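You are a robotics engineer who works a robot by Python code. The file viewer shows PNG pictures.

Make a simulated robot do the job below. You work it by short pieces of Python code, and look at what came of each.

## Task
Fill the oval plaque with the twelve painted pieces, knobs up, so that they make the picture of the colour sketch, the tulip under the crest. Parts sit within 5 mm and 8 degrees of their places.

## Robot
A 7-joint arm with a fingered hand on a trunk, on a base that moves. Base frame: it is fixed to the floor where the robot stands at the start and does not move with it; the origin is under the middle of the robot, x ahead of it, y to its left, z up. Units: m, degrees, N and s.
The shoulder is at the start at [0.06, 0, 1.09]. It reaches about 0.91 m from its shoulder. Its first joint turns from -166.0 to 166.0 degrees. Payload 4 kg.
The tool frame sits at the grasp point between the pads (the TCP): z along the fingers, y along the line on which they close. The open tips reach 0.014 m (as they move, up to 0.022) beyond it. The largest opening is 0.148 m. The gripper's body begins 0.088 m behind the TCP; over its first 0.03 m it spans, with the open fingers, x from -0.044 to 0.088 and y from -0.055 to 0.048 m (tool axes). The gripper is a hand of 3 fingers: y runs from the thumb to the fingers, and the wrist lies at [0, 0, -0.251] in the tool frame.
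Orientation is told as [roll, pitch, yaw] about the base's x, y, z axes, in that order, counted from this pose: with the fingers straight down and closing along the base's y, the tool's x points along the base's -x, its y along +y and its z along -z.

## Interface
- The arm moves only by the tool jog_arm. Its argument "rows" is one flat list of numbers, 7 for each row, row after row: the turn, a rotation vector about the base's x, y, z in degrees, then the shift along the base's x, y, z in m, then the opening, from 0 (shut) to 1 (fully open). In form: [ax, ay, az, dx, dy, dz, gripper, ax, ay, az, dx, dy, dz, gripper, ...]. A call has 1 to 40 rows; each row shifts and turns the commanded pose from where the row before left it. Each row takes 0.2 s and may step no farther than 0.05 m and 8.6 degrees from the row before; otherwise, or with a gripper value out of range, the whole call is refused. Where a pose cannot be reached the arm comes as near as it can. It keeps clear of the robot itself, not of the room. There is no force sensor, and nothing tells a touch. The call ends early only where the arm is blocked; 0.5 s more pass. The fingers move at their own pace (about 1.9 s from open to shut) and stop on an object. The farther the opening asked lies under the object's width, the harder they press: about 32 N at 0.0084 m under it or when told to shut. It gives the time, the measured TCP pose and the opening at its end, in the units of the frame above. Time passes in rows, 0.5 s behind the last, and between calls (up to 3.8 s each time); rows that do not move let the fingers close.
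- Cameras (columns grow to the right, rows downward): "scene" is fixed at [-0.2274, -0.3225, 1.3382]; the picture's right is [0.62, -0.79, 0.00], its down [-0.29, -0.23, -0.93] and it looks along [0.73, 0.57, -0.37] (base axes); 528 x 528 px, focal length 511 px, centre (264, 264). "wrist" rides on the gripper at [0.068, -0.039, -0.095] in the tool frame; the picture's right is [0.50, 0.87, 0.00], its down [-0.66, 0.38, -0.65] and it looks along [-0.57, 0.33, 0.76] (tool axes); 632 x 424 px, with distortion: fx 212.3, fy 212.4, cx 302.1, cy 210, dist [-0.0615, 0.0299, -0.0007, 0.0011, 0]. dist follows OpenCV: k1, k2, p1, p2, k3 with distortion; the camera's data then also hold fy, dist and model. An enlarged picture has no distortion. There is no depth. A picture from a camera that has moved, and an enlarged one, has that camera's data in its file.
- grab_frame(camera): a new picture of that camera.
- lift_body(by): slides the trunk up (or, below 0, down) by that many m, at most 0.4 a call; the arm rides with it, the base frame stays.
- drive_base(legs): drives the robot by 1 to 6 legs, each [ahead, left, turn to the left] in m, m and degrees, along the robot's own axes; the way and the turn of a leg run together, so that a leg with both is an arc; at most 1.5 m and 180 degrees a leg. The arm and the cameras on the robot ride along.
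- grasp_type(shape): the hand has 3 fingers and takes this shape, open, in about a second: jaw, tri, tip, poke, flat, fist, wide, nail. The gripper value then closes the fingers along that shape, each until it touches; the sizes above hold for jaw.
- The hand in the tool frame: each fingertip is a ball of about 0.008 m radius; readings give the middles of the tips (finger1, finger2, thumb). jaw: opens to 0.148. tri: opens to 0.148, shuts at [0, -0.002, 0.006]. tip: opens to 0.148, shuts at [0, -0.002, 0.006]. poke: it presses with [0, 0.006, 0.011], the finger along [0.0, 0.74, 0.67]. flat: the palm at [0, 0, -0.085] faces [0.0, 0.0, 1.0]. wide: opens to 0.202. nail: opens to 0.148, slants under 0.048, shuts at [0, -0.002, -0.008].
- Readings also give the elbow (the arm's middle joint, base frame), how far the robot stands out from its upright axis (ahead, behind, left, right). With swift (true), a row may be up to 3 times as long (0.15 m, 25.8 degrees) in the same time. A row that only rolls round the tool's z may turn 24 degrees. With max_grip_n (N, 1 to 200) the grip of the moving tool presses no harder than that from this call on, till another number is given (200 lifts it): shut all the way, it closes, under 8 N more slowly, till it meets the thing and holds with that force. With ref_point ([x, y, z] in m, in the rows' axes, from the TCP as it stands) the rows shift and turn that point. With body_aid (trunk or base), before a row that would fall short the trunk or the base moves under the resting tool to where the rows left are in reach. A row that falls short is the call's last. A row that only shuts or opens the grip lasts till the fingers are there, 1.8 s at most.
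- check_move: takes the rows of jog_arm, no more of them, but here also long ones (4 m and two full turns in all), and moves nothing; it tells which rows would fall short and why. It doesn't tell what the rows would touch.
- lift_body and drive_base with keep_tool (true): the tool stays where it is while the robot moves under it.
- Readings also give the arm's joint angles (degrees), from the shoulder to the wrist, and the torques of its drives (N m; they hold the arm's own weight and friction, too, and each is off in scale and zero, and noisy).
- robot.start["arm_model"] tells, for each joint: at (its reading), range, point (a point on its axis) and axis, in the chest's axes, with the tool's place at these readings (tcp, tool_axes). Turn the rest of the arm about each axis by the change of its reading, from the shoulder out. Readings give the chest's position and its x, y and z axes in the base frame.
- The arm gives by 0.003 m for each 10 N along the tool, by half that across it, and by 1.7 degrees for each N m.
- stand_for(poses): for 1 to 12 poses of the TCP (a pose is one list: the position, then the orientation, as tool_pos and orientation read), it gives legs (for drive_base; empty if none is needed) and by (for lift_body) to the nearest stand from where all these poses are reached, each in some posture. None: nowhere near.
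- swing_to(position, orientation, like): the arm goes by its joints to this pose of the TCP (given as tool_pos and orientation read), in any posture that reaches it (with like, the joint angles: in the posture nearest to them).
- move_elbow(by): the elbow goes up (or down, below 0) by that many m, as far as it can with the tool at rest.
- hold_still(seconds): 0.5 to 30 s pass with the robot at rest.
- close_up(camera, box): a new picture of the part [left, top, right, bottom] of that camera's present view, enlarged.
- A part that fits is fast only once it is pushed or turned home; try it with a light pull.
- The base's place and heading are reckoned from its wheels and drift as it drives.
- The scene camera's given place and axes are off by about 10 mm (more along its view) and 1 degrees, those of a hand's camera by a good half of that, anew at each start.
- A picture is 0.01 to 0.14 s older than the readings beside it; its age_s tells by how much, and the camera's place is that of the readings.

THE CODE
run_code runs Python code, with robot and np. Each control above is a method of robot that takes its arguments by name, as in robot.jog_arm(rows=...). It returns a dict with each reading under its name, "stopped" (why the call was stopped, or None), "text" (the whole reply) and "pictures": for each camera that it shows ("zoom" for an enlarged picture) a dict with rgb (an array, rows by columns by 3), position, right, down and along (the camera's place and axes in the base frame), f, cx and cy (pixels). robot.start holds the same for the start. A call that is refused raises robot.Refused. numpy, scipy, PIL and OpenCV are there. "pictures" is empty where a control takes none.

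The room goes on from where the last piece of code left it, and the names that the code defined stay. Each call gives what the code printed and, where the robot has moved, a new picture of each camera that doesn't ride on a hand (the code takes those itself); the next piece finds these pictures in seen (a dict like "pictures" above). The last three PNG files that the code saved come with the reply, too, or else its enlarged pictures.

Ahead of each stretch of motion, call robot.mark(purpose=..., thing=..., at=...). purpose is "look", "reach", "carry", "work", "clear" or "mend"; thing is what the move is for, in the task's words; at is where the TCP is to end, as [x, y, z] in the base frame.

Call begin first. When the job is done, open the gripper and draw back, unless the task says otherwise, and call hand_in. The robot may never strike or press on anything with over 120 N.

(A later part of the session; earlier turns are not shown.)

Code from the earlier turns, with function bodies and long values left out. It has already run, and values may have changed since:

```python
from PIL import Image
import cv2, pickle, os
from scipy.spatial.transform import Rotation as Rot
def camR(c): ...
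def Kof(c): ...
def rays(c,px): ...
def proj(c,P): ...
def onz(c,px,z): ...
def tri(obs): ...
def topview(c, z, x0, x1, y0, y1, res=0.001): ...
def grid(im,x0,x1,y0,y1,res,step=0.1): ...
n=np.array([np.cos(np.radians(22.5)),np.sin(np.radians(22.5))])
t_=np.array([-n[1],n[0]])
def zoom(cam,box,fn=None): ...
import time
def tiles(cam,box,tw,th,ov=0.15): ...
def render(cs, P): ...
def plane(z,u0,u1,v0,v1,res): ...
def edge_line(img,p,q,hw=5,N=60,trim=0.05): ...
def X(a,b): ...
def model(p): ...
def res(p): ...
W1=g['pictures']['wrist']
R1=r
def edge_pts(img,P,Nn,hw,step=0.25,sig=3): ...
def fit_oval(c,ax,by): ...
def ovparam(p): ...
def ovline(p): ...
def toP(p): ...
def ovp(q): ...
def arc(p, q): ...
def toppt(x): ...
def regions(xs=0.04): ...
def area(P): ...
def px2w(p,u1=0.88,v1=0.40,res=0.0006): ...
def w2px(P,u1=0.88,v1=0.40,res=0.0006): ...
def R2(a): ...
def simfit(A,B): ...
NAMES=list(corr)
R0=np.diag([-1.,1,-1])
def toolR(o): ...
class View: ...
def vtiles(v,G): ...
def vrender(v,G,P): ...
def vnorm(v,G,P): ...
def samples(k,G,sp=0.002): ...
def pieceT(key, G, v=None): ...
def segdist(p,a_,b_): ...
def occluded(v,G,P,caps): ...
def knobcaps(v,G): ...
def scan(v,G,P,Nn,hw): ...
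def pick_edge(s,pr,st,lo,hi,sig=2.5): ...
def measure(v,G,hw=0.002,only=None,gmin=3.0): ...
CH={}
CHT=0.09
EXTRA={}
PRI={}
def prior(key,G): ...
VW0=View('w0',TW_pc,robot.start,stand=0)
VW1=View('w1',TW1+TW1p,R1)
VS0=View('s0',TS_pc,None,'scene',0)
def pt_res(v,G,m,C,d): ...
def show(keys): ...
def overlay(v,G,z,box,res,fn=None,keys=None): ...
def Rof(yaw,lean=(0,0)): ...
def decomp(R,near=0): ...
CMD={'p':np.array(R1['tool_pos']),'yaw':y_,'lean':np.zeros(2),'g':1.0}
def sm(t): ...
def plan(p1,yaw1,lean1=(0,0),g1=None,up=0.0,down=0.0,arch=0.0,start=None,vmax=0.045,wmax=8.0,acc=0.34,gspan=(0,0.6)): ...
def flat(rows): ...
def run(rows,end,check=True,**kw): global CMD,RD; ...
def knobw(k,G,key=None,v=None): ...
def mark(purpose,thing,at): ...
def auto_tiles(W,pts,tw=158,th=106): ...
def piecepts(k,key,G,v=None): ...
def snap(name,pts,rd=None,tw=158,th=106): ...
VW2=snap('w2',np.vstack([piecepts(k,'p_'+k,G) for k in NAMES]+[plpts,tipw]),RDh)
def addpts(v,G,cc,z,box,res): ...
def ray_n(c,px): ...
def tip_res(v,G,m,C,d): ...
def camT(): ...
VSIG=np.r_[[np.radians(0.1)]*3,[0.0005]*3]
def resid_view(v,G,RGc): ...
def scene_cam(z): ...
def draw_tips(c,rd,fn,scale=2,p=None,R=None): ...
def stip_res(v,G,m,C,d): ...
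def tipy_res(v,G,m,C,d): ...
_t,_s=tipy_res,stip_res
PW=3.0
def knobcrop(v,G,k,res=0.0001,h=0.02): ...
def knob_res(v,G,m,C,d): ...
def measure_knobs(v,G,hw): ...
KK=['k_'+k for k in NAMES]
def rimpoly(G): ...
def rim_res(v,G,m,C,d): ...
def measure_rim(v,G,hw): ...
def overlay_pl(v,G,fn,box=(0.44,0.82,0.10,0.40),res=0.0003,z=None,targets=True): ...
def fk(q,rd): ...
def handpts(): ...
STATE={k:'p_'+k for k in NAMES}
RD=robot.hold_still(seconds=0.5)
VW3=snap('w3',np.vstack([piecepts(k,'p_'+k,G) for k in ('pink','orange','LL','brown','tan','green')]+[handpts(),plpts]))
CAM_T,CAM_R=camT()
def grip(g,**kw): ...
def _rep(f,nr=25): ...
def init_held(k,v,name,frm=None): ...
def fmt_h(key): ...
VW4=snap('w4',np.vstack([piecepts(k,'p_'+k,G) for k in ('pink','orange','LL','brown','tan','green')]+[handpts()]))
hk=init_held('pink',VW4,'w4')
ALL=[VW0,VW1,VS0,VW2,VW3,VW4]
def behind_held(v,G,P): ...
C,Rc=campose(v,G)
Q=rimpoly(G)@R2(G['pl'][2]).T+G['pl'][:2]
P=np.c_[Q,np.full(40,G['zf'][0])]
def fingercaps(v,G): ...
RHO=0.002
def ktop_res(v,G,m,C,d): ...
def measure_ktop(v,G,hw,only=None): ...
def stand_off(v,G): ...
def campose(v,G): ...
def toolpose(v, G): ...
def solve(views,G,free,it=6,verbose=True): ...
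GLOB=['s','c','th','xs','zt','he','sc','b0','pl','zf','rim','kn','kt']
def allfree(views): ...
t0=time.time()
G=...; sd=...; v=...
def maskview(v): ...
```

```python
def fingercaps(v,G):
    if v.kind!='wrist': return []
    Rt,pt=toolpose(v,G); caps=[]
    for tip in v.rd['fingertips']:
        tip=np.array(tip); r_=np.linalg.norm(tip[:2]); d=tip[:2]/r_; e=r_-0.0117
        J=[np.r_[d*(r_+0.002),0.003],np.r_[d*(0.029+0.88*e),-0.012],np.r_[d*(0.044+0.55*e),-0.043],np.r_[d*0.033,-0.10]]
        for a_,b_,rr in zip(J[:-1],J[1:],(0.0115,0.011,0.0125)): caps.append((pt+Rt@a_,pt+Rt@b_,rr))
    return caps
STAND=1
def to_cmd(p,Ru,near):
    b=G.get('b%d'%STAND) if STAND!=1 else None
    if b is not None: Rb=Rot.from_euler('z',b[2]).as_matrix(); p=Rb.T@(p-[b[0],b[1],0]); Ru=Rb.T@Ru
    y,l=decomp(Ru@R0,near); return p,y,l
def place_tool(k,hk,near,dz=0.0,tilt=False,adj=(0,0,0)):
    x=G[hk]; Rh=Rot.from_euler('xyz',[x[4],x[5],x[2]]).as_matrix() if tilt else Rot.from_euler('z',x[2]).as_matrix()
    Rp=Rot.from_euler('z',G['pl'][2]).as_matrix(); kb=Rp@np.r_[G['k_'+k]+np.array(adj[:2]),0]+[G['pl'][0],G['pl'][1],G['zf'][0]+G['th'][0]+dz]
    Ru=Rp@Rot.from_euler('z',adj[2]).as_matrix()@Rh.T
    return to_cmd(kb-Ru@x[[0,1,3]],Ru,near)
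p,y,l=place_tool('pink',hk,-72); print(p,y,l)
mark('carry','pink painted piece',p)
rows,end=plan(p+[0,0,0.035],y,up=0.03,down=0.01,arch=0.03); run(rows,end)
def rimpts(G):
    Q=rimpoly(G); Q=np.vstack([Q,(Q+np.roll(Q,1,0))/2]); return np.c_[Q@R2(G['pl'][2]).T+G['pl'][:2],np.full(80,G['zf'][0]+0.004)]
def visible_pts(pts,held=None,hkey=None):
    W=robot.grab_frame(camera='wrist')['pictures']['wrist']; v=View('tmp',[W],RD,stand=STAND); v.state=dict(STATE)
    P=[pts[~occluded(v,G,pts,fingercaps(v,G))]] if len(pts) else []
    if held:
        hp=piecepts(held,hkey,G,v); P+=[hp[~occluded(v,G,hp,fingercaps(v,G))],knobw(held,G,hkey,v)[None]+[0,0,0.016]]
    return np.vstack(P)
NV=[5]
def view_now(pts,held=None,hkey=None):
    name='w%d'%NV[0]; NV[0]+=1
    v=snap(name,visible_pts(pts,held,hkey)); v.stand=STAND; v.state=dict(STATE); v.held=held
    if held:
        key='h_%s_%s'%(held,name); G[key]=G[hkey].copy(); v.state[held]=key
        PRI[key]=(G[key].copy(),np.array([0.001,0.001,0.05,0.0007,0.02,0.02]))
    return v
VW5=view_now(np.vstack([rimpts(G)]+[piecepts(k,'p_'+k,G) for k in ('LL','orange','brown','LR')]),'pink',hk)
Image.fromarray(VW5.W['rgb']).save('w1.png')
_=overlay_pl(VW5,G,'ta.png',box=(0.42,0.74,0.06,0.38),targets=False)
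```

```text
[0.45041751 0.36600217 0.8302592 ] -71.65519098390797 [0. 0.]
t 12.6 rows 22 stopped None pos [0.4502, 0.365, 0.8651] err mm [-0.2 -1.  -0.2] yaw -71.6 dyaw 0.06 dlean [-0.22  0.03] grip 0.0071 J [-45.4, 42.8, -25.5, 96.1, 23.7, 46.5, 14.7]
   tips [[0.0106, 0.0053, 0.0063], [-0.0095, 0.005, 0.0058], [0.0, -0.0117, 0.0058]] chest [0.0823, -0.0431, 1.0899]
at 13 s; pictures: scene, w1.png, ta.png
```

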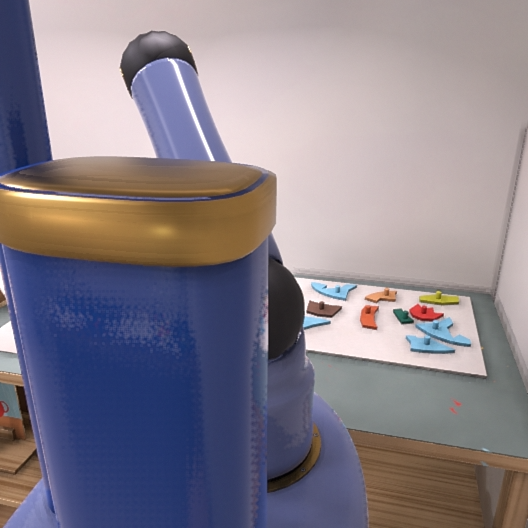

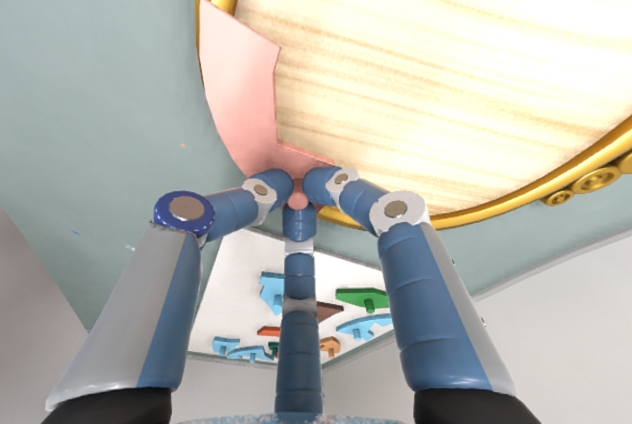

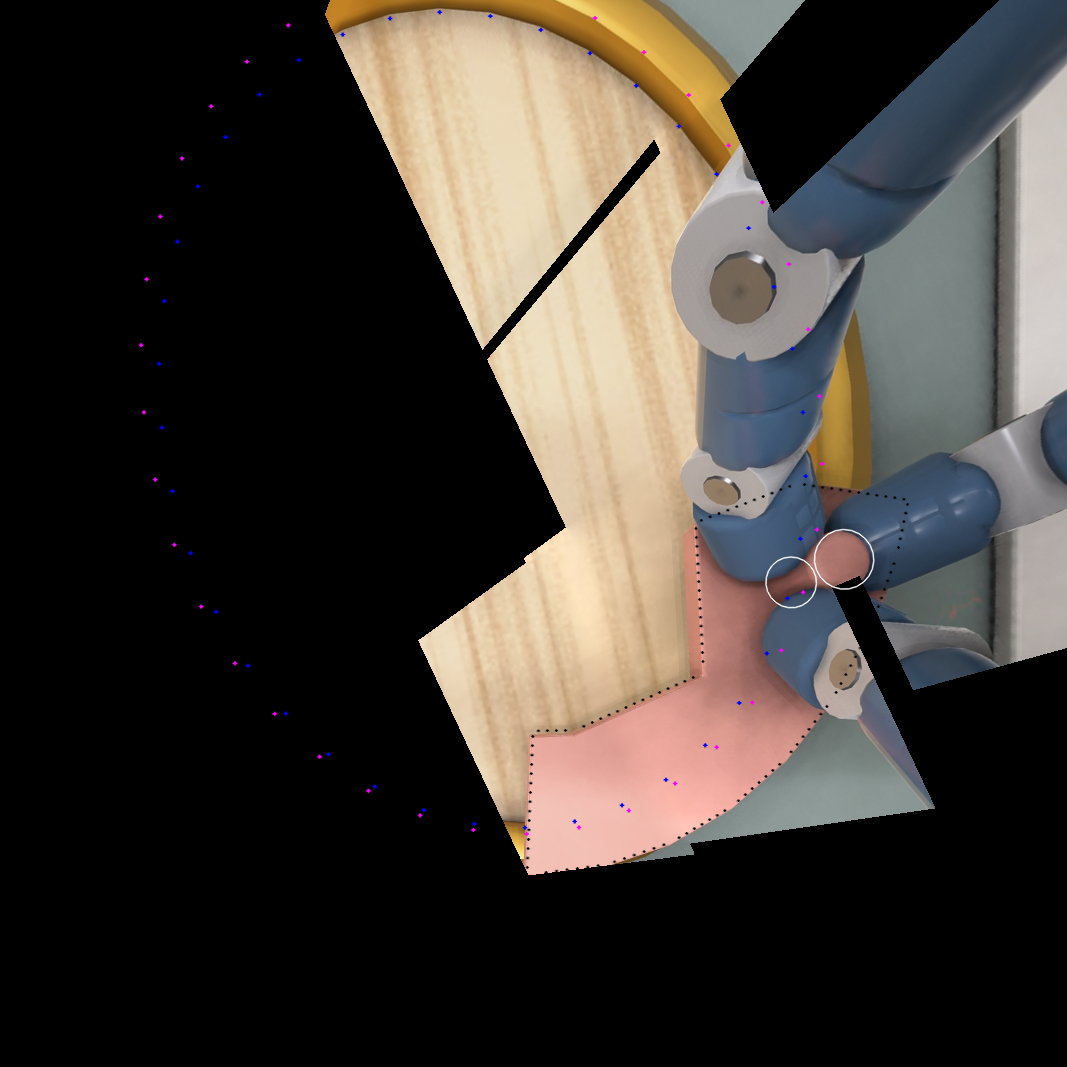

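```python
def auto_tiles(W,pts,tw=158,th=106):
    q=(pts-W['position'])@camR(W).T; ok=(q[:,2]>0.02)&(np.hypot(q[:,0],q[:,1])<2.2*q[:,2]); P=pts[ok]; uv=proj(W,P)
    ok=(uv[:,0]>3)&(uv[:,0]<629)&(uv[:,1]>3)&(uv[:,1]<421); P=P[ok]; uv=uv[ok]; out=[]; m=16; seenb=set()
    while len(uv) and len(out)<30:
        y0=uv[:,1].min(); band=uv[:,1]<y0+th-2*m; x0=uv[band,0].min(); y1=uv[band&(uv[:,0]<x0+tw-2*m),1].min()
        l=int(np.clip(x0-m,0,632-tw)); t=int(np.clip(y1-m,0,424-th)); first=band&(uv[:,0]==x0)
        if (l,t) not in seenb:
            seenb.add((l,t)); z=zoom('wrist',[l,t,l+tw,t+th]); out.append(z); u2=proj(z,P); h,w_=z['rgb'].shape[:2]
            first|=(u2[:,0]>25)&(u2[:,0]<w_-25)&(u2[:,1]>25)&(u2[:,1]<h-25)
        P=P[~first]; uv=uv[~first]
    return out
def allpts(skip=()): return np.vstack([rimpts(G)]+[piecepts(k,key,G) for k,key in STATE.items() if k not in skip])
NV[0]=5
VW5=view_now(allpts(('pink',)),'pink',hk); print(len(VW5.tiles))
def meas_all(v,hw):
    measure(v,G,hw); measure_ktop(v,G,hw); measure_rim(v,G,hw)
def counts(v):
    d={}
    for m in v.M: kk=m.get('k',m['type']); d[kk]=d.get(kk,0)+len(m['xy'])
    return d
ALL.append(VW5); hk5=VW5.state['pink']
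for hw in (0.003,0.002): meas_all(VW5,hw); G,sd=solve([VW5],G,['v_w5',hk5])
for hw in (0.0015,0.001):
    meas_all(VW5,hw); G,sd=solve(ALL,G,allfree(ALL),it=5)
print(counts(VW5)); CAM_T,CAM_R=camT()
show(['s','c','th','zt','he','pl','zf','rim','v_w4','v_w5']); print(fmt_h(hk)); print(fmt_h(hk5),sd[hk5].round(4))
Rt,pt=toolpose(VW5,G); print('tool by vision',pt.round(4),decomp(Rt,-72),'cmd',CMD, 'fk',fk(RD['joint angles'],RD)[0])
print(place_tool('pink',hk5,-72))
_=overlay_pl(VW5,G,'ta.png',box=(0.42,0.80,0.04,0.32),res=0.0003,targets=False)
```

```text
8
w5 831 med 0.56 out 0.03 | 
w5 1032 med 0.5 out 0.01 | 
w0 2035 med 0.46 out 0.0 | w1 2310 med 0.59 out 0.02 | s0 2279 med 0.54 out 0.02 | w2 1229 med 0.52 out 0.02 | w3 615 med 0.64 out 0.03 | w4 600 med 0.57 out 0.01 | w5 1030 med 0.37 out 0.0 | 
w0 2035 med 0.46 out 0.0 | w1 2310 med 0.59 out 0.02 | s0 2279 med 0.54 out 0.02 | w2 1229 med 0.52 out 0.02 | w3 615 med 0.64 out 0.03 | w4 600 med 0.57 out 0.01 | w5 1035 med 0.36 out 0.0 | 
{'UL': 159, 'UR': 243, 'LL': 70, 'LR': 112, 'stem': 15, 'green': 89, 'orange': 47, 'brown': 67, 'tan': 109, 'pink': 78, 'rim': 46}
s [0.1005] +- [0.0002]
c [0.00085] +- [4.e-05]
th [0.00745] +- [4.e-05]
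zt [0.81701] +- [0.00054]
he [-0.003    0.01002 -0.01261  0.00337  0.00235  0.00443] +- [0.00078 0.00158 0.00168 0.00031 0.00039 0.00055]
pl [ 0.48311  0.45536 -0.95698] +- [0.00069 0.00063 0.00585]
zf [0.80748] +- [0.00061]
rim [-0.      -0.00049  0.00737] +- [0.00032 0.00029 0.00046]
v_w4 [ 3.5e-04  3.4e-04 -9.5e-04  4.0e-05  2.0e-04  1.8e-04] +- [0.0009  0.001   0.00088 0.00031 0.00029 0.0003 ]
v_w5 [ 1.02e-03  7.00e-05  5.00e-04 -1.50e-04  1.50e-04 -2.90e-04] +- [0.00088 0.00099 0.00083 0.00046 0.00041 0.00039]
h_pink_w4 knob xyz mm [  1.5    0.09 -15.33] yaw 16.90 tilt [-0.26  0.82]
h_pink_w5 knob xyz mm [  1.06  -0.13 -14.5 ] yaw 17.26 tilt [-0.36 -0.05] [0.0004 0.0003 0.0072 0.0005 0.0091 0.0107]
tool by vision [0.4505 0.3658 0.8651] (np.float64(-71.66768128883263), array([-0.20065201, -0.06402575])) cmd {'p': array([0.45041751, 0.36600217, 0.8652592 ]), 'yaw': np.float64(-71.65519098390797), 'lean': array([0., 0.]), 'g': 0.0} fk [0.45012418 0.36463887 0.86576683]
(array([0.45197263, 0.36675303, 0.82942305]), np.float64(-72.09443196799398), array([0., 0.]))
at 13 s; pictures: ta.png
```

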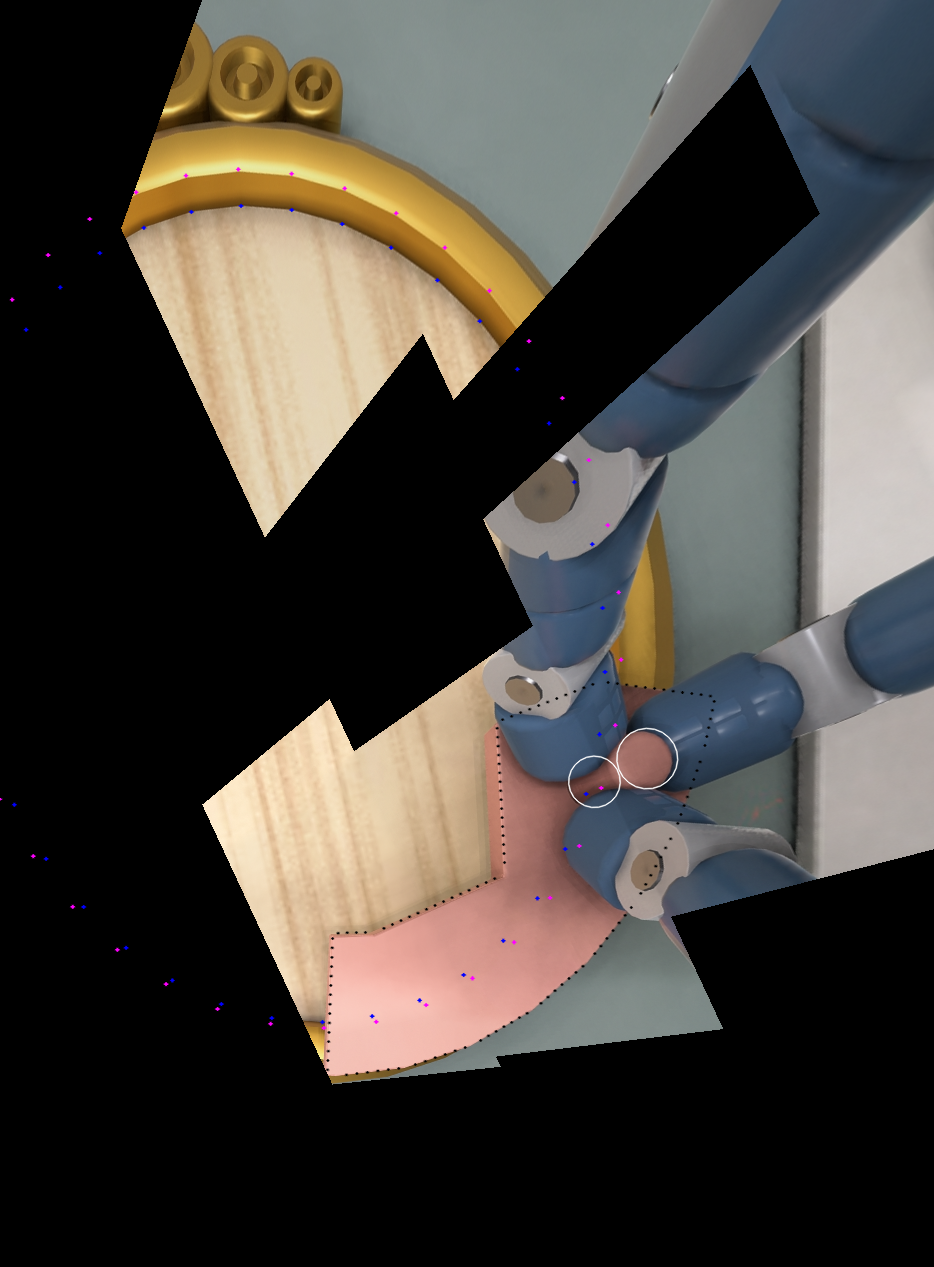

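```python
def inward(k):
    S=samples(k,G); Q=regions(G['xs'][0])[k]; on=np.abs(np.hypot(S[:,0],S[:,1]/1.3)/G['s'][0]-0.99)<0.012
    if on.sum()<3: return np.zeros(2)
    d=-S[on,2:4].mean(0); return d/np.linalg.norm(d)
print({k:inward(k).round(2) for k in NAMES})
G,sd=solve(ALL,G,allfree(ALL),it=2,verbose=False); print(fmt_h(hk5))
p,y,l=place_tool('pink',hk5,-72,dz=0.0008,adj=(*(inward('pink')*0.0015),0))
rows,end=plan(p,y,vmax=0.015); run(rows,end)
def look_held(k,hkey,low=False,full=False,pts=None,fn='ta.png'):
    global G,sd
    v=view_now(allpts((k,)) if pts is None else pts,k,hkey); v.low=False; key=v.state[k]; ALL.append(v)
    for hw in (0.003,0.0015): meas_all(v,hw); G,sd=solve([v],G,['v_'+v.name,key],verbose=False)
    for hw in (0.001,0.0007):
        meas_all(v,hw); G,sd=solve(ALL if full else [v],G,allfree(ALL) if full else ['v_'+v.name,key],it=4,verbose=hw<0.001)
    print(counts(v)); print(fmt_h(key),'sd',sd[key].round(4)); report(v,k)
    if fn: around(v,k,fn)
    return v,key
def off_of(k,key,v=None):
    R,t=pieceT(key,G,v); Rp=Rot.from_euler('z',G['pl'][2]).as_matrix(); kn=np.r_[G['k_'+k],0]
    d=Rp.T@(R@kn+t-[G['pl'][0],G['pl'][1],G['zf'][0]+G['th'][0]])-kn; e=Rot.from_matrix(Rp.T@R).as_euler('xyz')
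    return d,e
def report(v,k):
    Rt,pt=toolpose(v,G); p,y,l=to_cmd(pt,Rt@R0,v.cmd['yaw']); v.err=(p-v.cmd['p'],y-v.cmd['yaw'],l-v.cmd['lean'])
    print('tool-cmd mm',(v.err[0]*1000).round(2),'yaw',round(v.err[1],2),'lean',v.err[2].round(2),'view corr',(G['v_'+v.name]*1000).round(1))
    d,e=off_of(k,v.state[k],v); print('piece off its place (puzzle axes) mm',(d*1000).round(2),'deg',np.degrees(e).round(2))
def around(v,k,fn,h=0.075,res=0.00015):
    Q=regions(G['xs'][0])[k]*G['s'][0]; c=R2(G['pl'][2])@((Q.min(0)+Q.max(0))/2)+G['pl'][:2]; u,w_=c@n,c@t_
    return overlay_pl(v,G,fn,box=(u-h,u+h,w_-h,w_+h),res=res,targets=False)
VW6,hk6=look_held('pink',hk5,full=True)
show(['pl','zf','rim'])
```

```text
{'UL': array([ 0.59, -0.81]), 'UR': array([-0.71, -0.7 ]), 'LL': array([1.  , 0.04]), 'LR': array([-0.99,  0.13]), 'red': array([0., 0.]), 'stem': array([0., 0.]), 'green': array([ 0.89, -0.46]), 'yellow': array([-0.95, -0.32]), 'orange': array([0., 0.]), 'brown': array([0., 0.]), 'tan': array([0.68, 0.73]), 'pink': array([-0.55,  0.84])}
h_pink_w5 knob xyz mm [  1.06  -0.13 -14.54] yaw 17.28 tilt [-0.33  0.04]
t 13.8 rows 5 stopped None pos [0.4533, 0.3672, 0.83] err mm [ 0.8 -1.  -0.6] yaw -72.2 dyaw -0.07 dlean [-0.13  0.06] grip 0.0072 J [-43.8, 47.1, -23.6, 95.3, 25.3, 43.1, 14.1]
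   tips [[0.0106, 0.0053, 0.0063], [-0.0095, 0.005, 0.0058], [0.0, -0.0117, 0.0058]] chest [0.0824, -0.0432, 1.0899]
w0 2035 med 0.47 out 0.0 | w1 2310 med 0.59 out 0.02 | s0 2279 med 0.55 out 0.02 | w2 1229 med 0.53 out 0.02 | w3 615 med 0.65 out 0.03 | w4 600 med 0.58 out 0.01 | w5 1035 med 0.35 out 0.0 | w6 942 med 0.38 out 0.0 | 
{'UL': 145, 'UR': 205, 'LL': 64, 'LR': 124, 'stem': 12, 'green': 81, 'orange': 33, 'brown': 59, 'tan': 100, 'pink': 75, 'rim': 44}
h_pink_w6 knob xyz mm [  0.86  -0.34 -14.33] yaw 17.24 tilt [-0.4  -0.38] sd [0.0004 0.0003 0.0071 0.0005 0.0091 0.0106]
tool-cmd mm [ 0.59  0.58 -0.11] yaw 0.01 lean [-0.21  0.02] view corr [ 0.4  0.9  2.1 -0.3 -0.5  0.5]
piece off its place (puzzle axes) mm [-0.96  1.52  0.84] deg [-0.54 -0.54  0.16]
pl [ 0.48361  0.45557 -0.9606 ] +- [0.00056 0.0005  0.00389]
zf [0.80787] +- [0.00052]
rim [-0.00011 -0.00047  0.00704] +- [0.00028 0.00027 0.00035]
at 14 s; pictures: scene, ta.png
```

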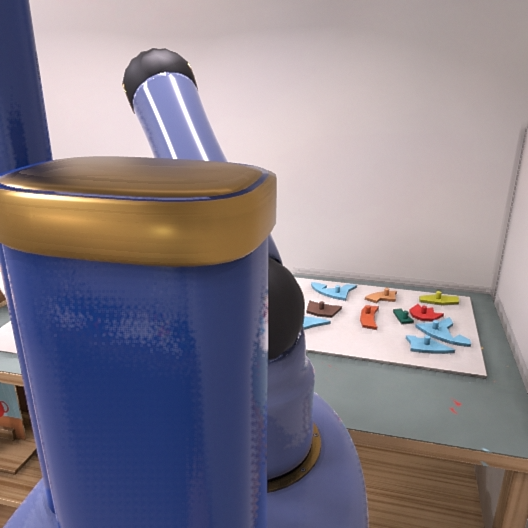

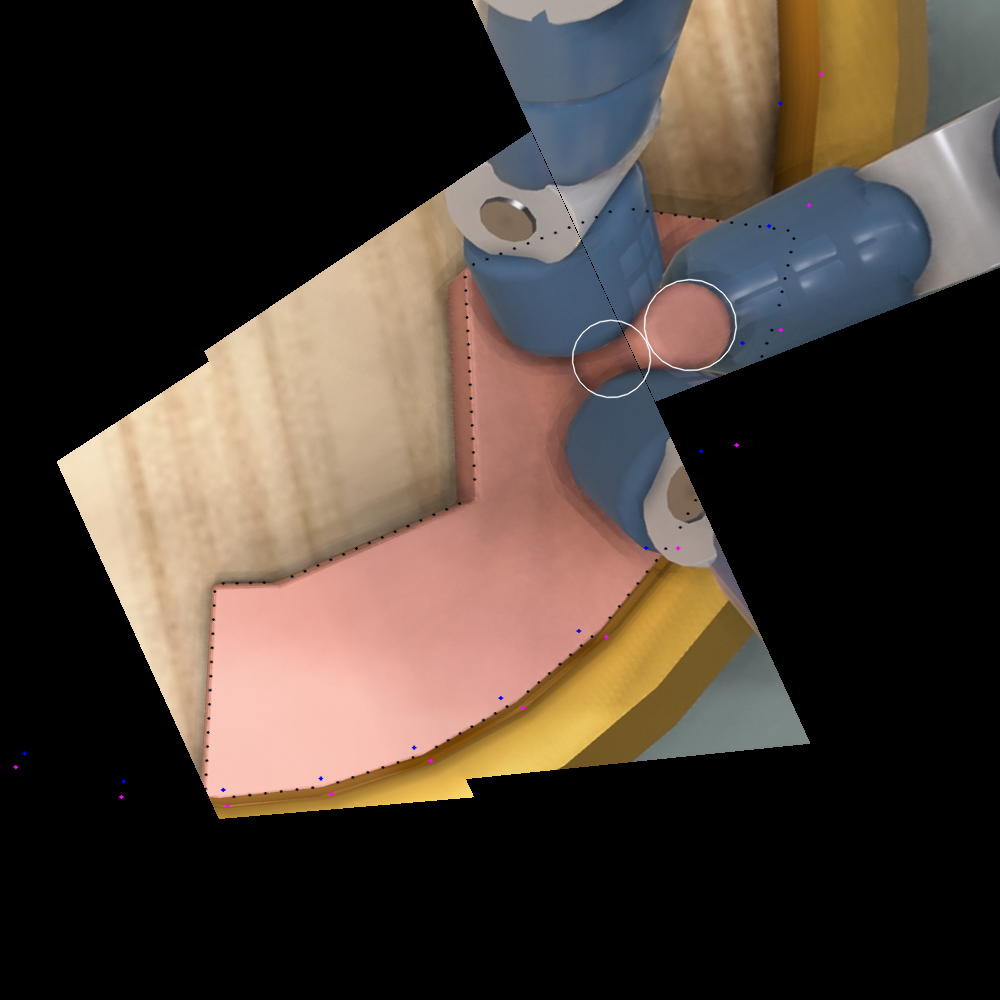

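```python
def edge_zoom(v,box,fn,scale=2):
    z=zoom('wrist',box); c=vtiles(View(v.name,[z],v.rd,stand=v.stand),G)[0]; im=cv2.resize(z['rgb'],None,fx=scale,fy=scale,interpolation=cv2.INTER_CUBIC)
    def dots(P,col):
        P=P[(P-c['position'])@c['along']>0.02]
        for q in (proj(c,P)+0.5)*scale-0.5:
            if abs(q).max()<5000: cv2.circle(im,(int(q[0]*16),int(q[1]*16)),24,col,-1,cv2.LINE_AA,4)
    for k,key in v.state.items():
        S=samples(k,G,0.003); R,t=pieceT(key,G,v); dots(np.c_[S[:,:2],np.zeros(len(S))]@R.T+t,(0,0,0))
    Q=rimpoly(G); Q=np.vstack([Q+(np.roll(Q,1,0)-Q)*f for f in (0,0.25,0.5,0.75)])@R2(G['pl'][2]).T+G['pl'][:2]
    dots(np.c_[Q,np.full(len(Q),G['zf'][0]+G['rim'][2])],(255,0,255))
    if fn: Image.fromarray(im).save(fn)
    return im
_=edge_zoom(VW6,[165,0,270,70],'ta.png'); _=edge_zoom(VW6,[175,90,280,160],'tb.png'); _=edge_zoom(VW6,[250,100,355,170],'tc.png')
```

```text
at 14 s; pictures: ta.png, tb.png, tc.png
```

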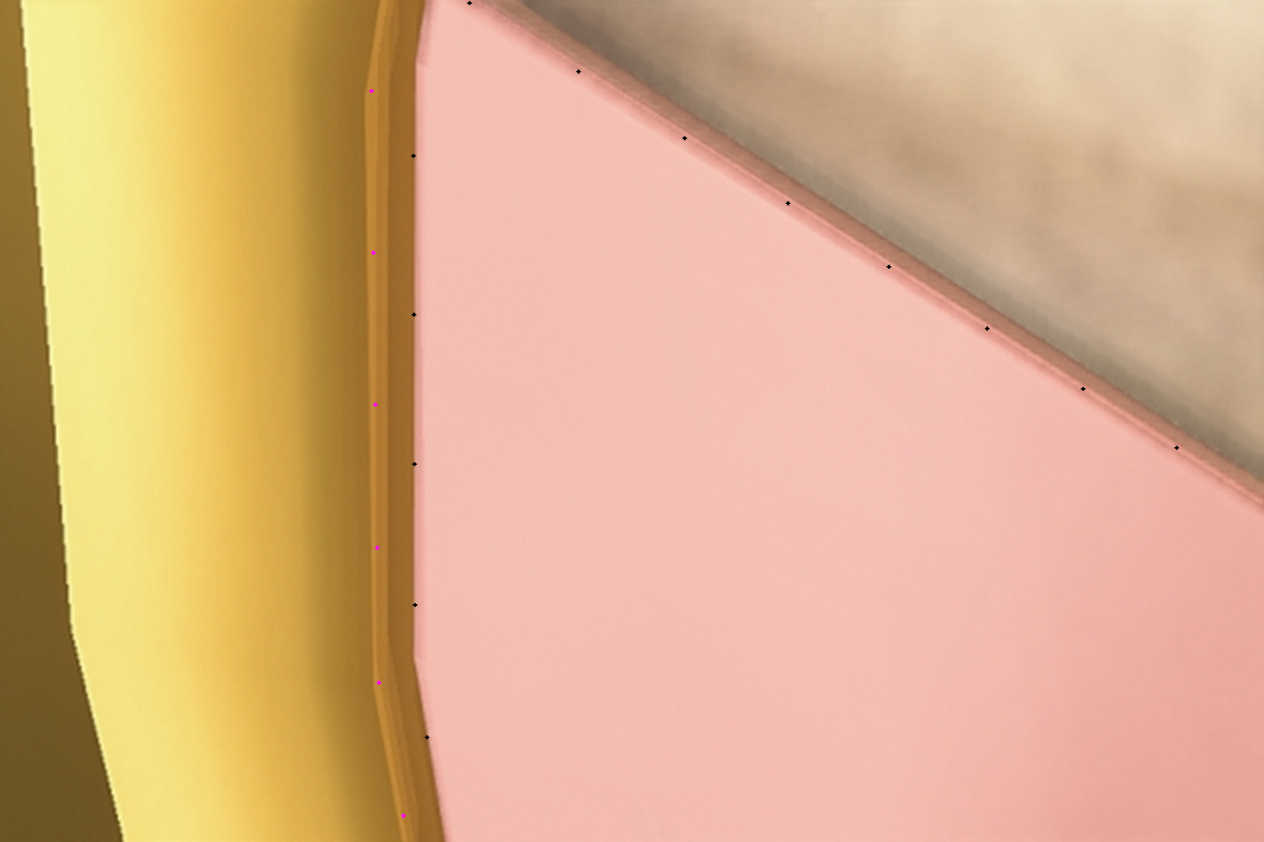

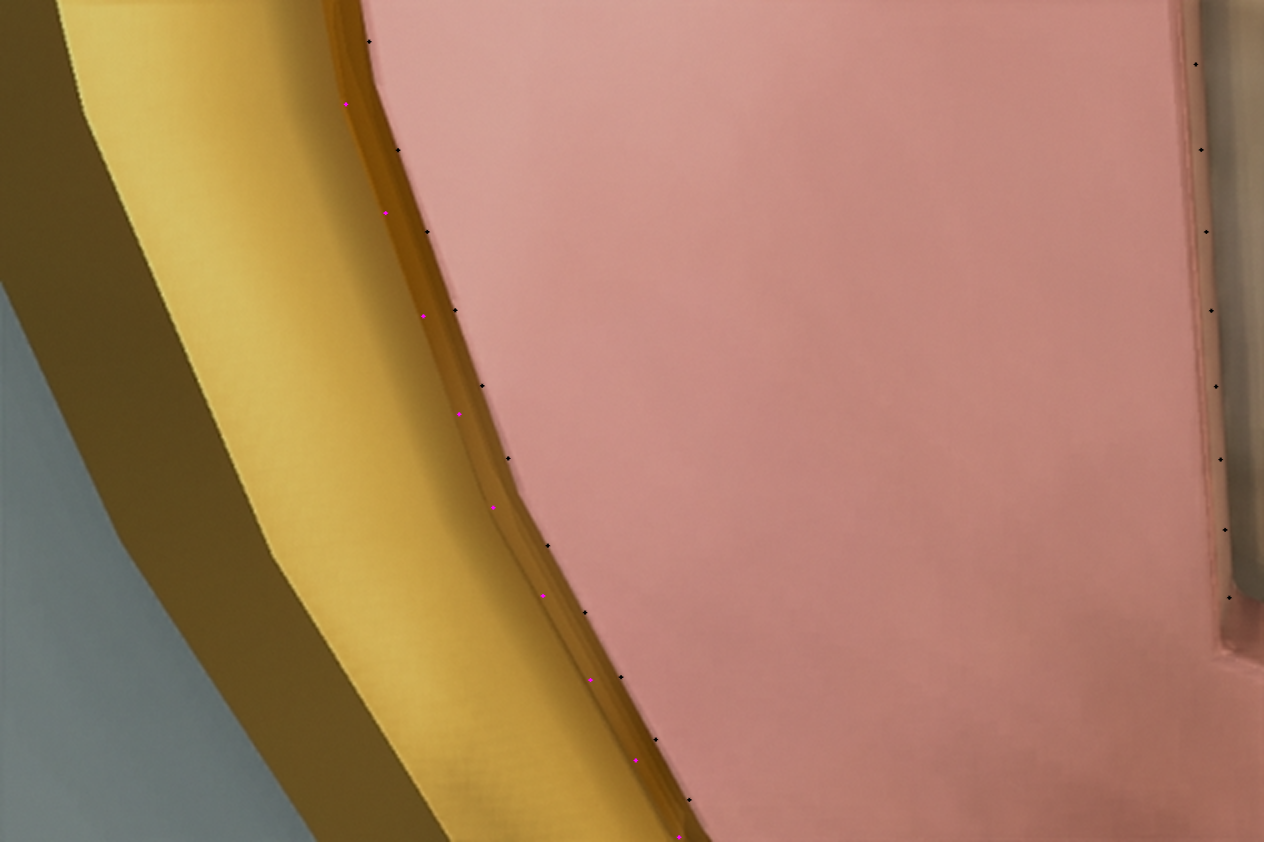

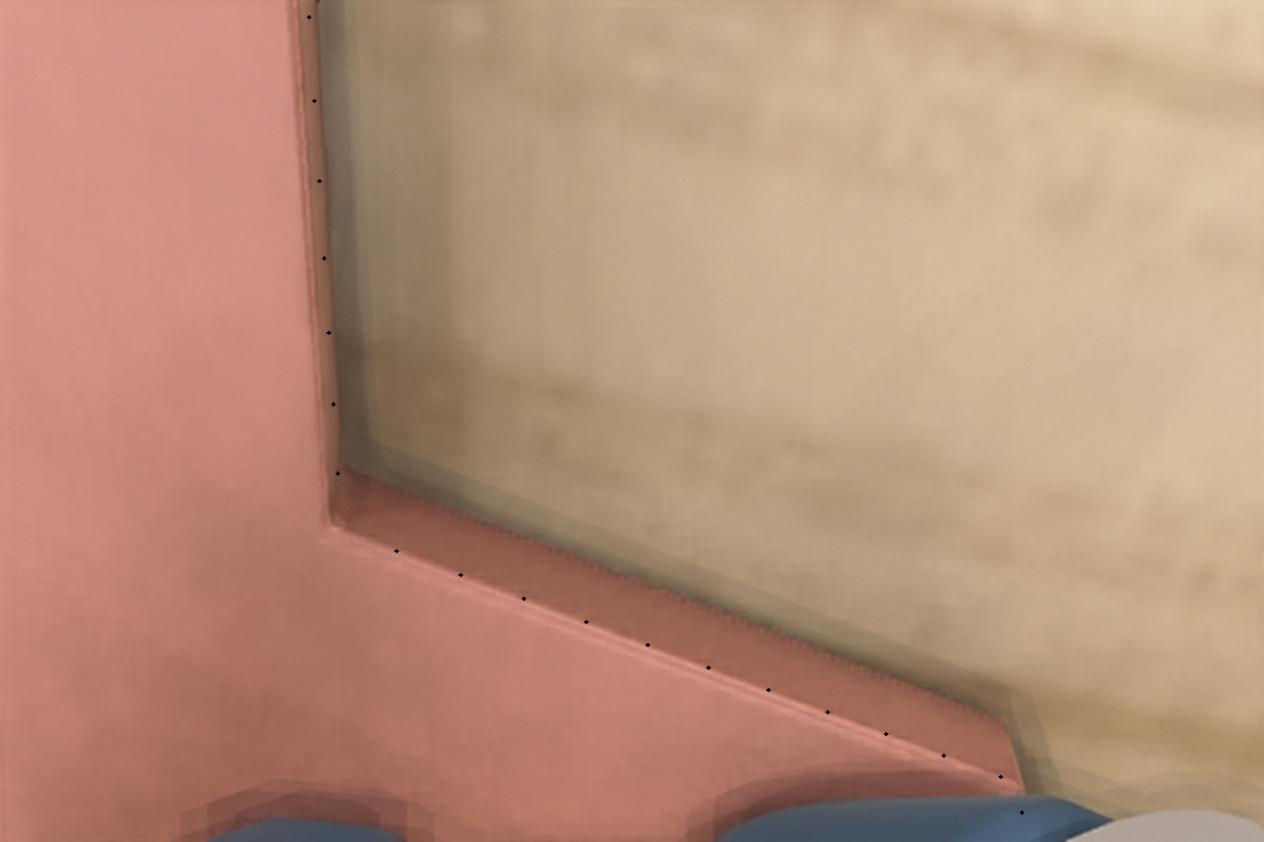

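```python
def delta_move(k,v,dz=0.0,adj=(0,0,0),yaw_tol=0.0):
    # the command that takes the held piece from where view v sees it to its place
    d,e=off_of(k,v.state[k],v); Rp=Rot.from_euler('z',G['pl'][2]).as_matrix(); dw=Rp@(np.array([adj[0],adj[1],dz])-d)
    b=G.get('b%d'%STAND) if STAND!=1 else None
    if b is not None: dw=Rot.from_euler('z',-b[2]).apply(dw)
    dy=np.degrees(adj[2]-e[2]); dy=dy if abs(dy)>yaw_tol else 0
    return v.cmd['p']+dw,v.cmd['yaw']+dy
p,y=delta_move('pink',VW6,dz=0.0002); print(p-CMD['p'],y-CMD['yaw'])
rows,end=plan(p,y,vmax=0.005); run(rows,end)
VW7,hk7=look_held('pink',hk6)
_=edge_zoom(VW7,[165,20,323,126],'tb.png')
```

```text
[-0.00069844 -0.00165431 -0.00064445] -0.15513878305635842
t 14.6 rows 2 stopped None pos [0.4521, 0.3656, 0.83] err mm [ 0.3 -0.9  0. ] yaw -72.2 dyaw 0.08 dlean [0. 0.] grip 0.0072 J [-43.9, 46.8, -23.6, 95.8, 25.3, 42.8, 14.0]
   tips [[0.0106, 0.0053, 0.0063], [-0.0095, 0.005, 0.0058], [0.0, -0.0117, 0.0058]] chest [0.0823, -0.0433, 1.0899]
w7 918 med 0.38 out 0.0 | 
{'UL': 140, 'UR': 200, 'LL': 58, 'LR': 124, 'stem': 6, 'green': 74, 'orange': 31, 'brown': 62, 'tan': 104, 'pink': 74, 'rim': 45}
h_pink_w7 knob xyz mm [  0.8   -0.36 -14.2 ] yaw 17.12 tilt [-0.33 -0.6 ] sd [0.0002 0.0002 0.0065 0.0004 0.0086 0.0104]
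tool-cmd mm [0.44 0.65 1.19] yaw 0.13 lean [-0.14  0.01] view corr [ 1.6 -0.5  1.3 -1.  -0.6  0.9]
piece off its place (puzzle axes) mm [-0.22 -0.07  1.63] deg [-0.42 -0.71  0.01]
at 15 s; pictures: scene, ta.png, tb.png
```

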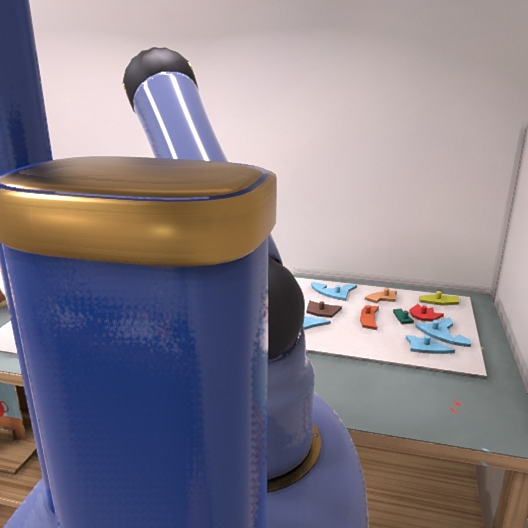

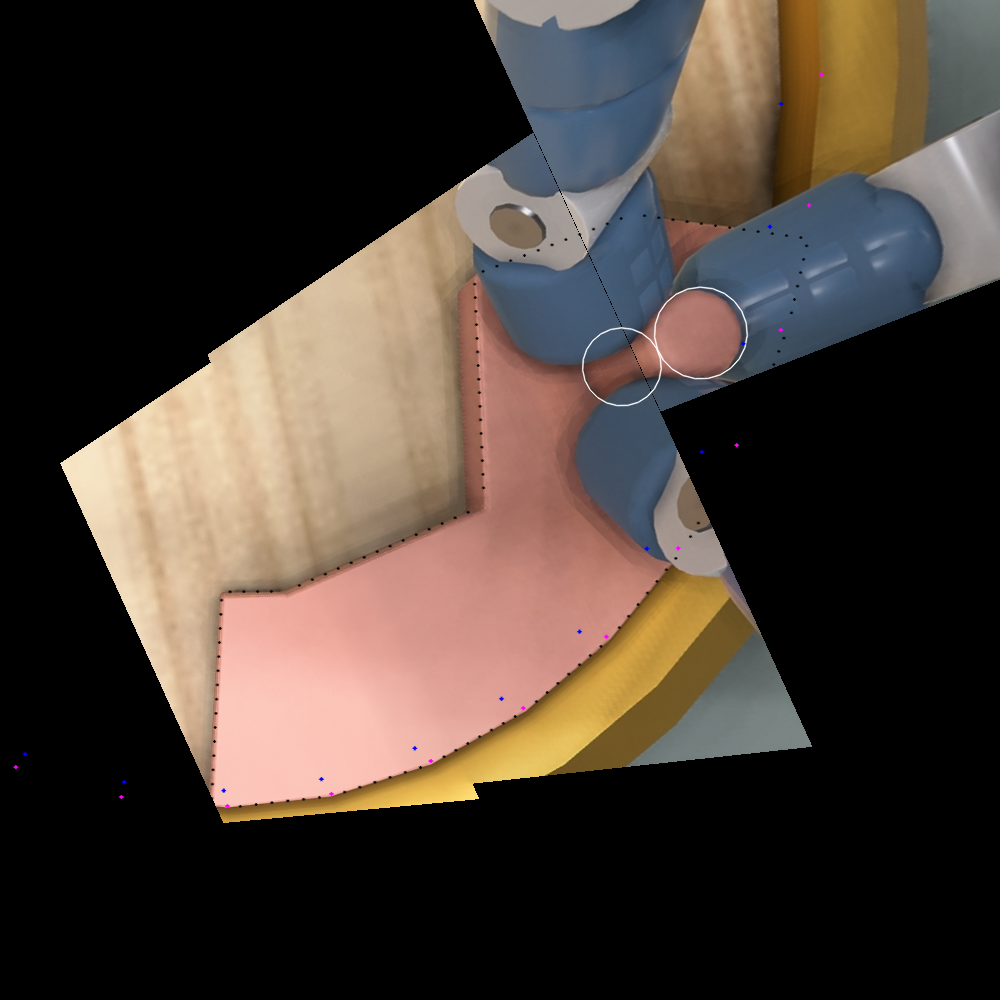

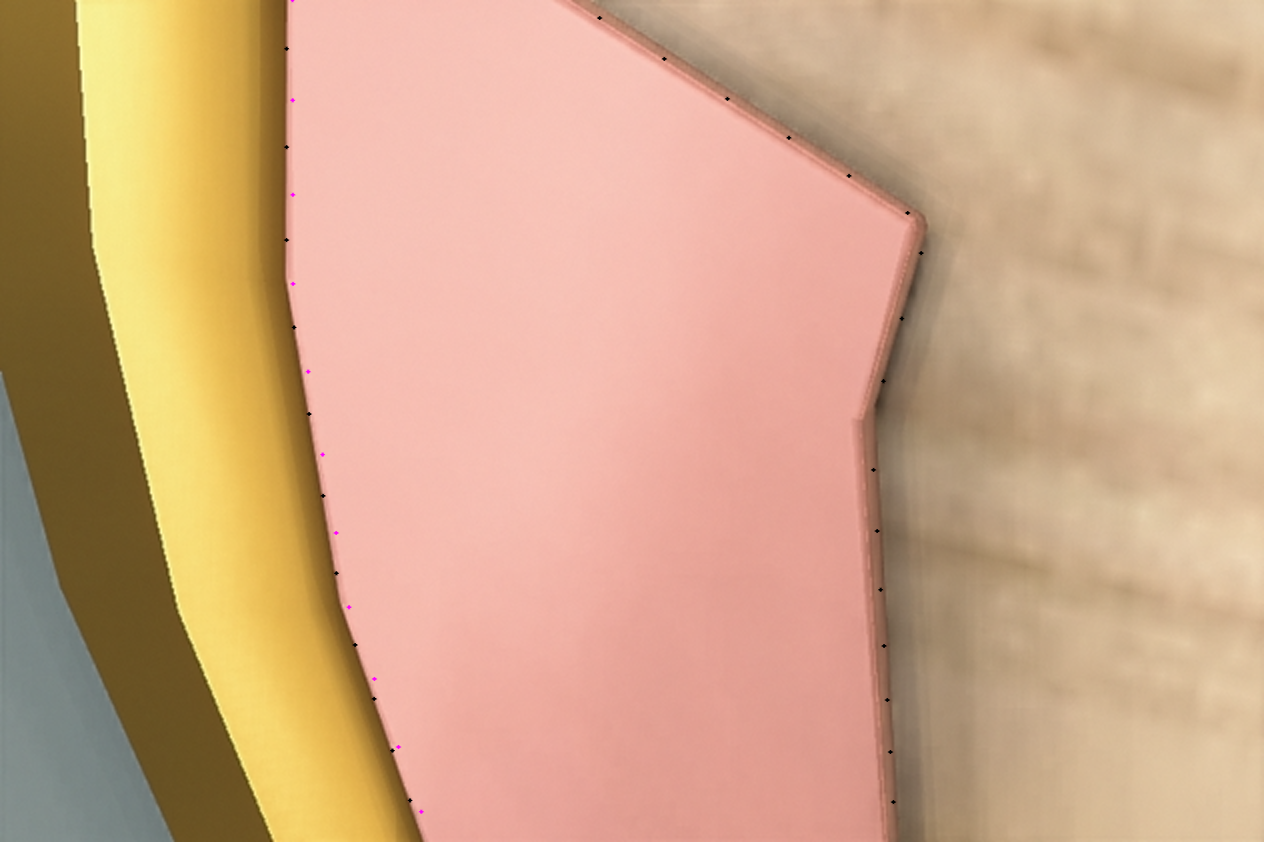

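```python
def measure(v,G,hw=0.002,only=None,gmin=3.0):
    v.M=[m for m in v.M if not(m['type'] in('top','bot') and (only is None or m['k'] in only))]
    caps=knobcaps(v,G)+fingercaps(v,G); C,Rc=campose(v,G)
    for k,key in v.state.items():
        if only is not None and k not in only: continue
        S=samples(k,G); R,t=pieceT(key,G,v)
        P=np.c_[S[:,:2],np.zeros(len(S))]@R.T+t; Nn=np.c_[S[:,2:4],np.zeros(len(S))]@R.T
        fr=(P-C)@Rc[2]>0.03
        if fr.sum()<5: continue
        S,P,Nn=S[fr],P[fr],Nn[fr]
        D=C-P; off=G['th'][0]*np.sum(D*Nn,1)/(D@R[:,2])
        inpl=key[0]=='q' or (key[0] in 'hf' and abs(t[2]-G['zf'][0]-G['th'][0])<0.009 and np.linalg.norm(t[:2]-G['pl'][:2])<0.03)
        free=np.ones(len(S),bool)
        if inpl:   # is there a neighbour or the wall just outside this edge?
            q=S[:,:2]+S[:,2:4]*(0.003+np.maximum(off,0))[:,None]; q2=S[:,:2]+S[:,2:4]*0.0035; RGc=regions(G['xs'][0])
            for qq in (q,q2):
                free&=np.hypot(qq[:,0],qq[:,1]/1.3)<G['s'][0]*0.995
                for k2,key2 in v.state.items():
                    if k2!=k and (key2[0]=='q' or k2==v.held):
                        poly=(RGc[k2]*G['s'][0]*1000).astype(np.float32); free&=np.array([cv2.pointPolygonTest(poly,(float(x*1000),float(y*1000)),False)<0 for x,y in qq])
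        for typ in ('top','bot'):
            Pz=P-(R[:,2]*G['th'][0] if typ=='bot' else 0)
            s,pr,st=scan(v,G,Pz,Nn,hw)
            if typ=='top':
                lo=np.full(len(S),-hw); hi=np.where(off>0,np.minimum(hw,off/2),hw); use=(off<0)|(off>0.002)
                hi=np.where(free,hi,np.minimum(hi,max(0.0006,hw*0.6)))
                e,g,ok,i=pick_edge(s,pr,st,lo,hi)
            else:
                hi=np.full(len(S),hw); lo=np.where(off>0.002,-np.minimum(hw,off/2),-hw); use=(off>0)&free
                e,g,ok,i=pick_edge(s,300*pr/(pr.sum(2,keepdims=True)+10)+0.01,st,lo,hi); g=g*2; ok&=pr.sum(2).min(1)>3
            ins=pr[np.arange(len(S)),np.clip(i-8,0,None)]; ch=ins/(ins.sum(1,keepdims=True)+1e-6)
            ok&=use&(g>gmin)&~occluded(v,G,Pz,caps)
            ok&=np.linalg.norm(ch-CH[k],axis=1)<CHT*(1 if typ=='top' else 1.4)
            if v.held and v.held!=k: ok&=~behind_held(v,G,Pz)
            if ok.sum()>=3:
                v.M.append(dict(type=typ,k=k,key=key,xy=vnorm(v,G,(Pz+e[:,None]*Nn)[ok]),i=S[ok,4].astype(int),ch=ch[ok],sig=np.hypot(0.00012,st*1.5)*(1 if typ=='top' else 1.6)))
def placed_from(k,v):
    R,t=pieceT(v.state[k],G,v); e=Rot.from_matrix(R).as_euler('xyz'); kn=np.r_[G['k_'+k],0]; b=R@kn+t
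    G['q_'+k]=np.r_[b[:2]-R2(e[2])@kn[:2],e[2]]; STATE[k]='q_'+k; PRI['q_'+k]=(G['q_'+k].copy(),np.array([0.01,0.01,0.1]))
def look(new=(),full=False,pts=None,hws=(0.002,0.0012),verbose=True):
    global G,sd
    v=view_now(allpts() if pts is None else pts); ALL.append(v); nk=[STATE[k] for k in new]
    for hw in hws: meas_all(v,hw); G,sd=solve([v],G,['v_'+v.name]+nk,verbose=False)
    for hw in (0.001,0.0007):
        meas_all(v,hw); G,sd=solve(ALL if full else [v],G,allfree(ALL) if full else ['v_'+v.name]+nk,it=4,verbose=verbose and hw<0.001)
    print(counts(v)); return v
def placed_report():
    for k,key in STATE.items():
        if key[0]=='q': d,e=off_of(k,key); print('  ',k,'off mm',(d[:2]*1000).round(2),'deg',np.degrees(e[2]).round(2),'sd',sd[key].round(4) if key in sd else '')
mark('clear','pink painted piece',CMD['p']+[0,0,0.07])
grip(0.2)
placed_from('pink',VW7)
for v in ALL[:-1]: measure(v,G,0.0008)
VW8=look(['pink'],full=True); placed_report(); show(['s','c','th','zt','zf','rim','pl'])
_=edge_zoom(VW8,[165,20,323,126],'tb.png'); _=around(VW8,'pink','ta.png')
c=vtiles(View('w1',[W1],R1),G)[0]
ed=onz(c,[(340,5),(402,55),(440,84),(560,175),(610,215)],0.803); print(ed.round(3))
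Image.fromarray(grid(topview(c,0.803,0.1,0.7,-0.45,0.35,0.0008),0.1,0.7,-0.45,0.35,0.0008,0.05)).save('tc.png')
```

```text
t 15.8 rows 1 stopped None pos [0.4521, 0.3656, 0.8301] err mm [ 0.3 -0.9  0.1] yaw -72.2 dyaw 0.08 dlean [-0.1  -0.03] grip 0.0303 J [-43.9, 46.8, -23.6, 95.8, 25.3, 42.9, 14.0]
   tips [[0.0192, 0.012, 0.0065], [-0.0193, 0.011, 0.0052], [0.0, -0.0229, 0.0071]] chest [0.0823, -0.0432, 1.0899]
s0 2209 med 0.53 out 0.0 | w2 1337 med 0.48 out 0.01 | w3 655 med 0.56 out 0.03 | w4 664 med 0.52 out 0.01 | w5 1028 med 0.31 out 0.0 | w6 977 med 0.33 out 0.0 | w7 918 med 0.38 out 0.0 | w8 1053 med 0.37 out 0.0 | 
{'UL': 170, 'UR': 213, 'LL': 77, 'LR': 124, 'stem': 19, 'green': 100, 'orange': 39, 'brown': 57, 'tan': 88, 'pink': 120, 'rim': 46}
   pink off mm [-0.29  0.4 ] deg 0.05 sd [0.0005 0.0004 0.0029]
s [0.10052] +- [0.00017]
c [0.00095] +- [3.e-05]
th [0.00726] +- [3.e-05]
zt [0.8174] +- [0.00041]
zf [0.80805] +- [0.00043]
rim [-0.00041 -0.00079  0.00679] +- [0.00024 0.00022 0.00029]
pl [ 0.4839   0.45565 -0.96168] +- [0.00045 0.00042 0.00312]
[[ 0.381 -0.074  0.803]
 [ 0.332  0.031  0.803]
 [ 0.296  0.107  0.803]
 [ 0.132  0.45   0.803]
 [ 0.041  0.668  0.803]]
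at 16 s; pictures: scene, tb.png, ta.png, tc.png
```

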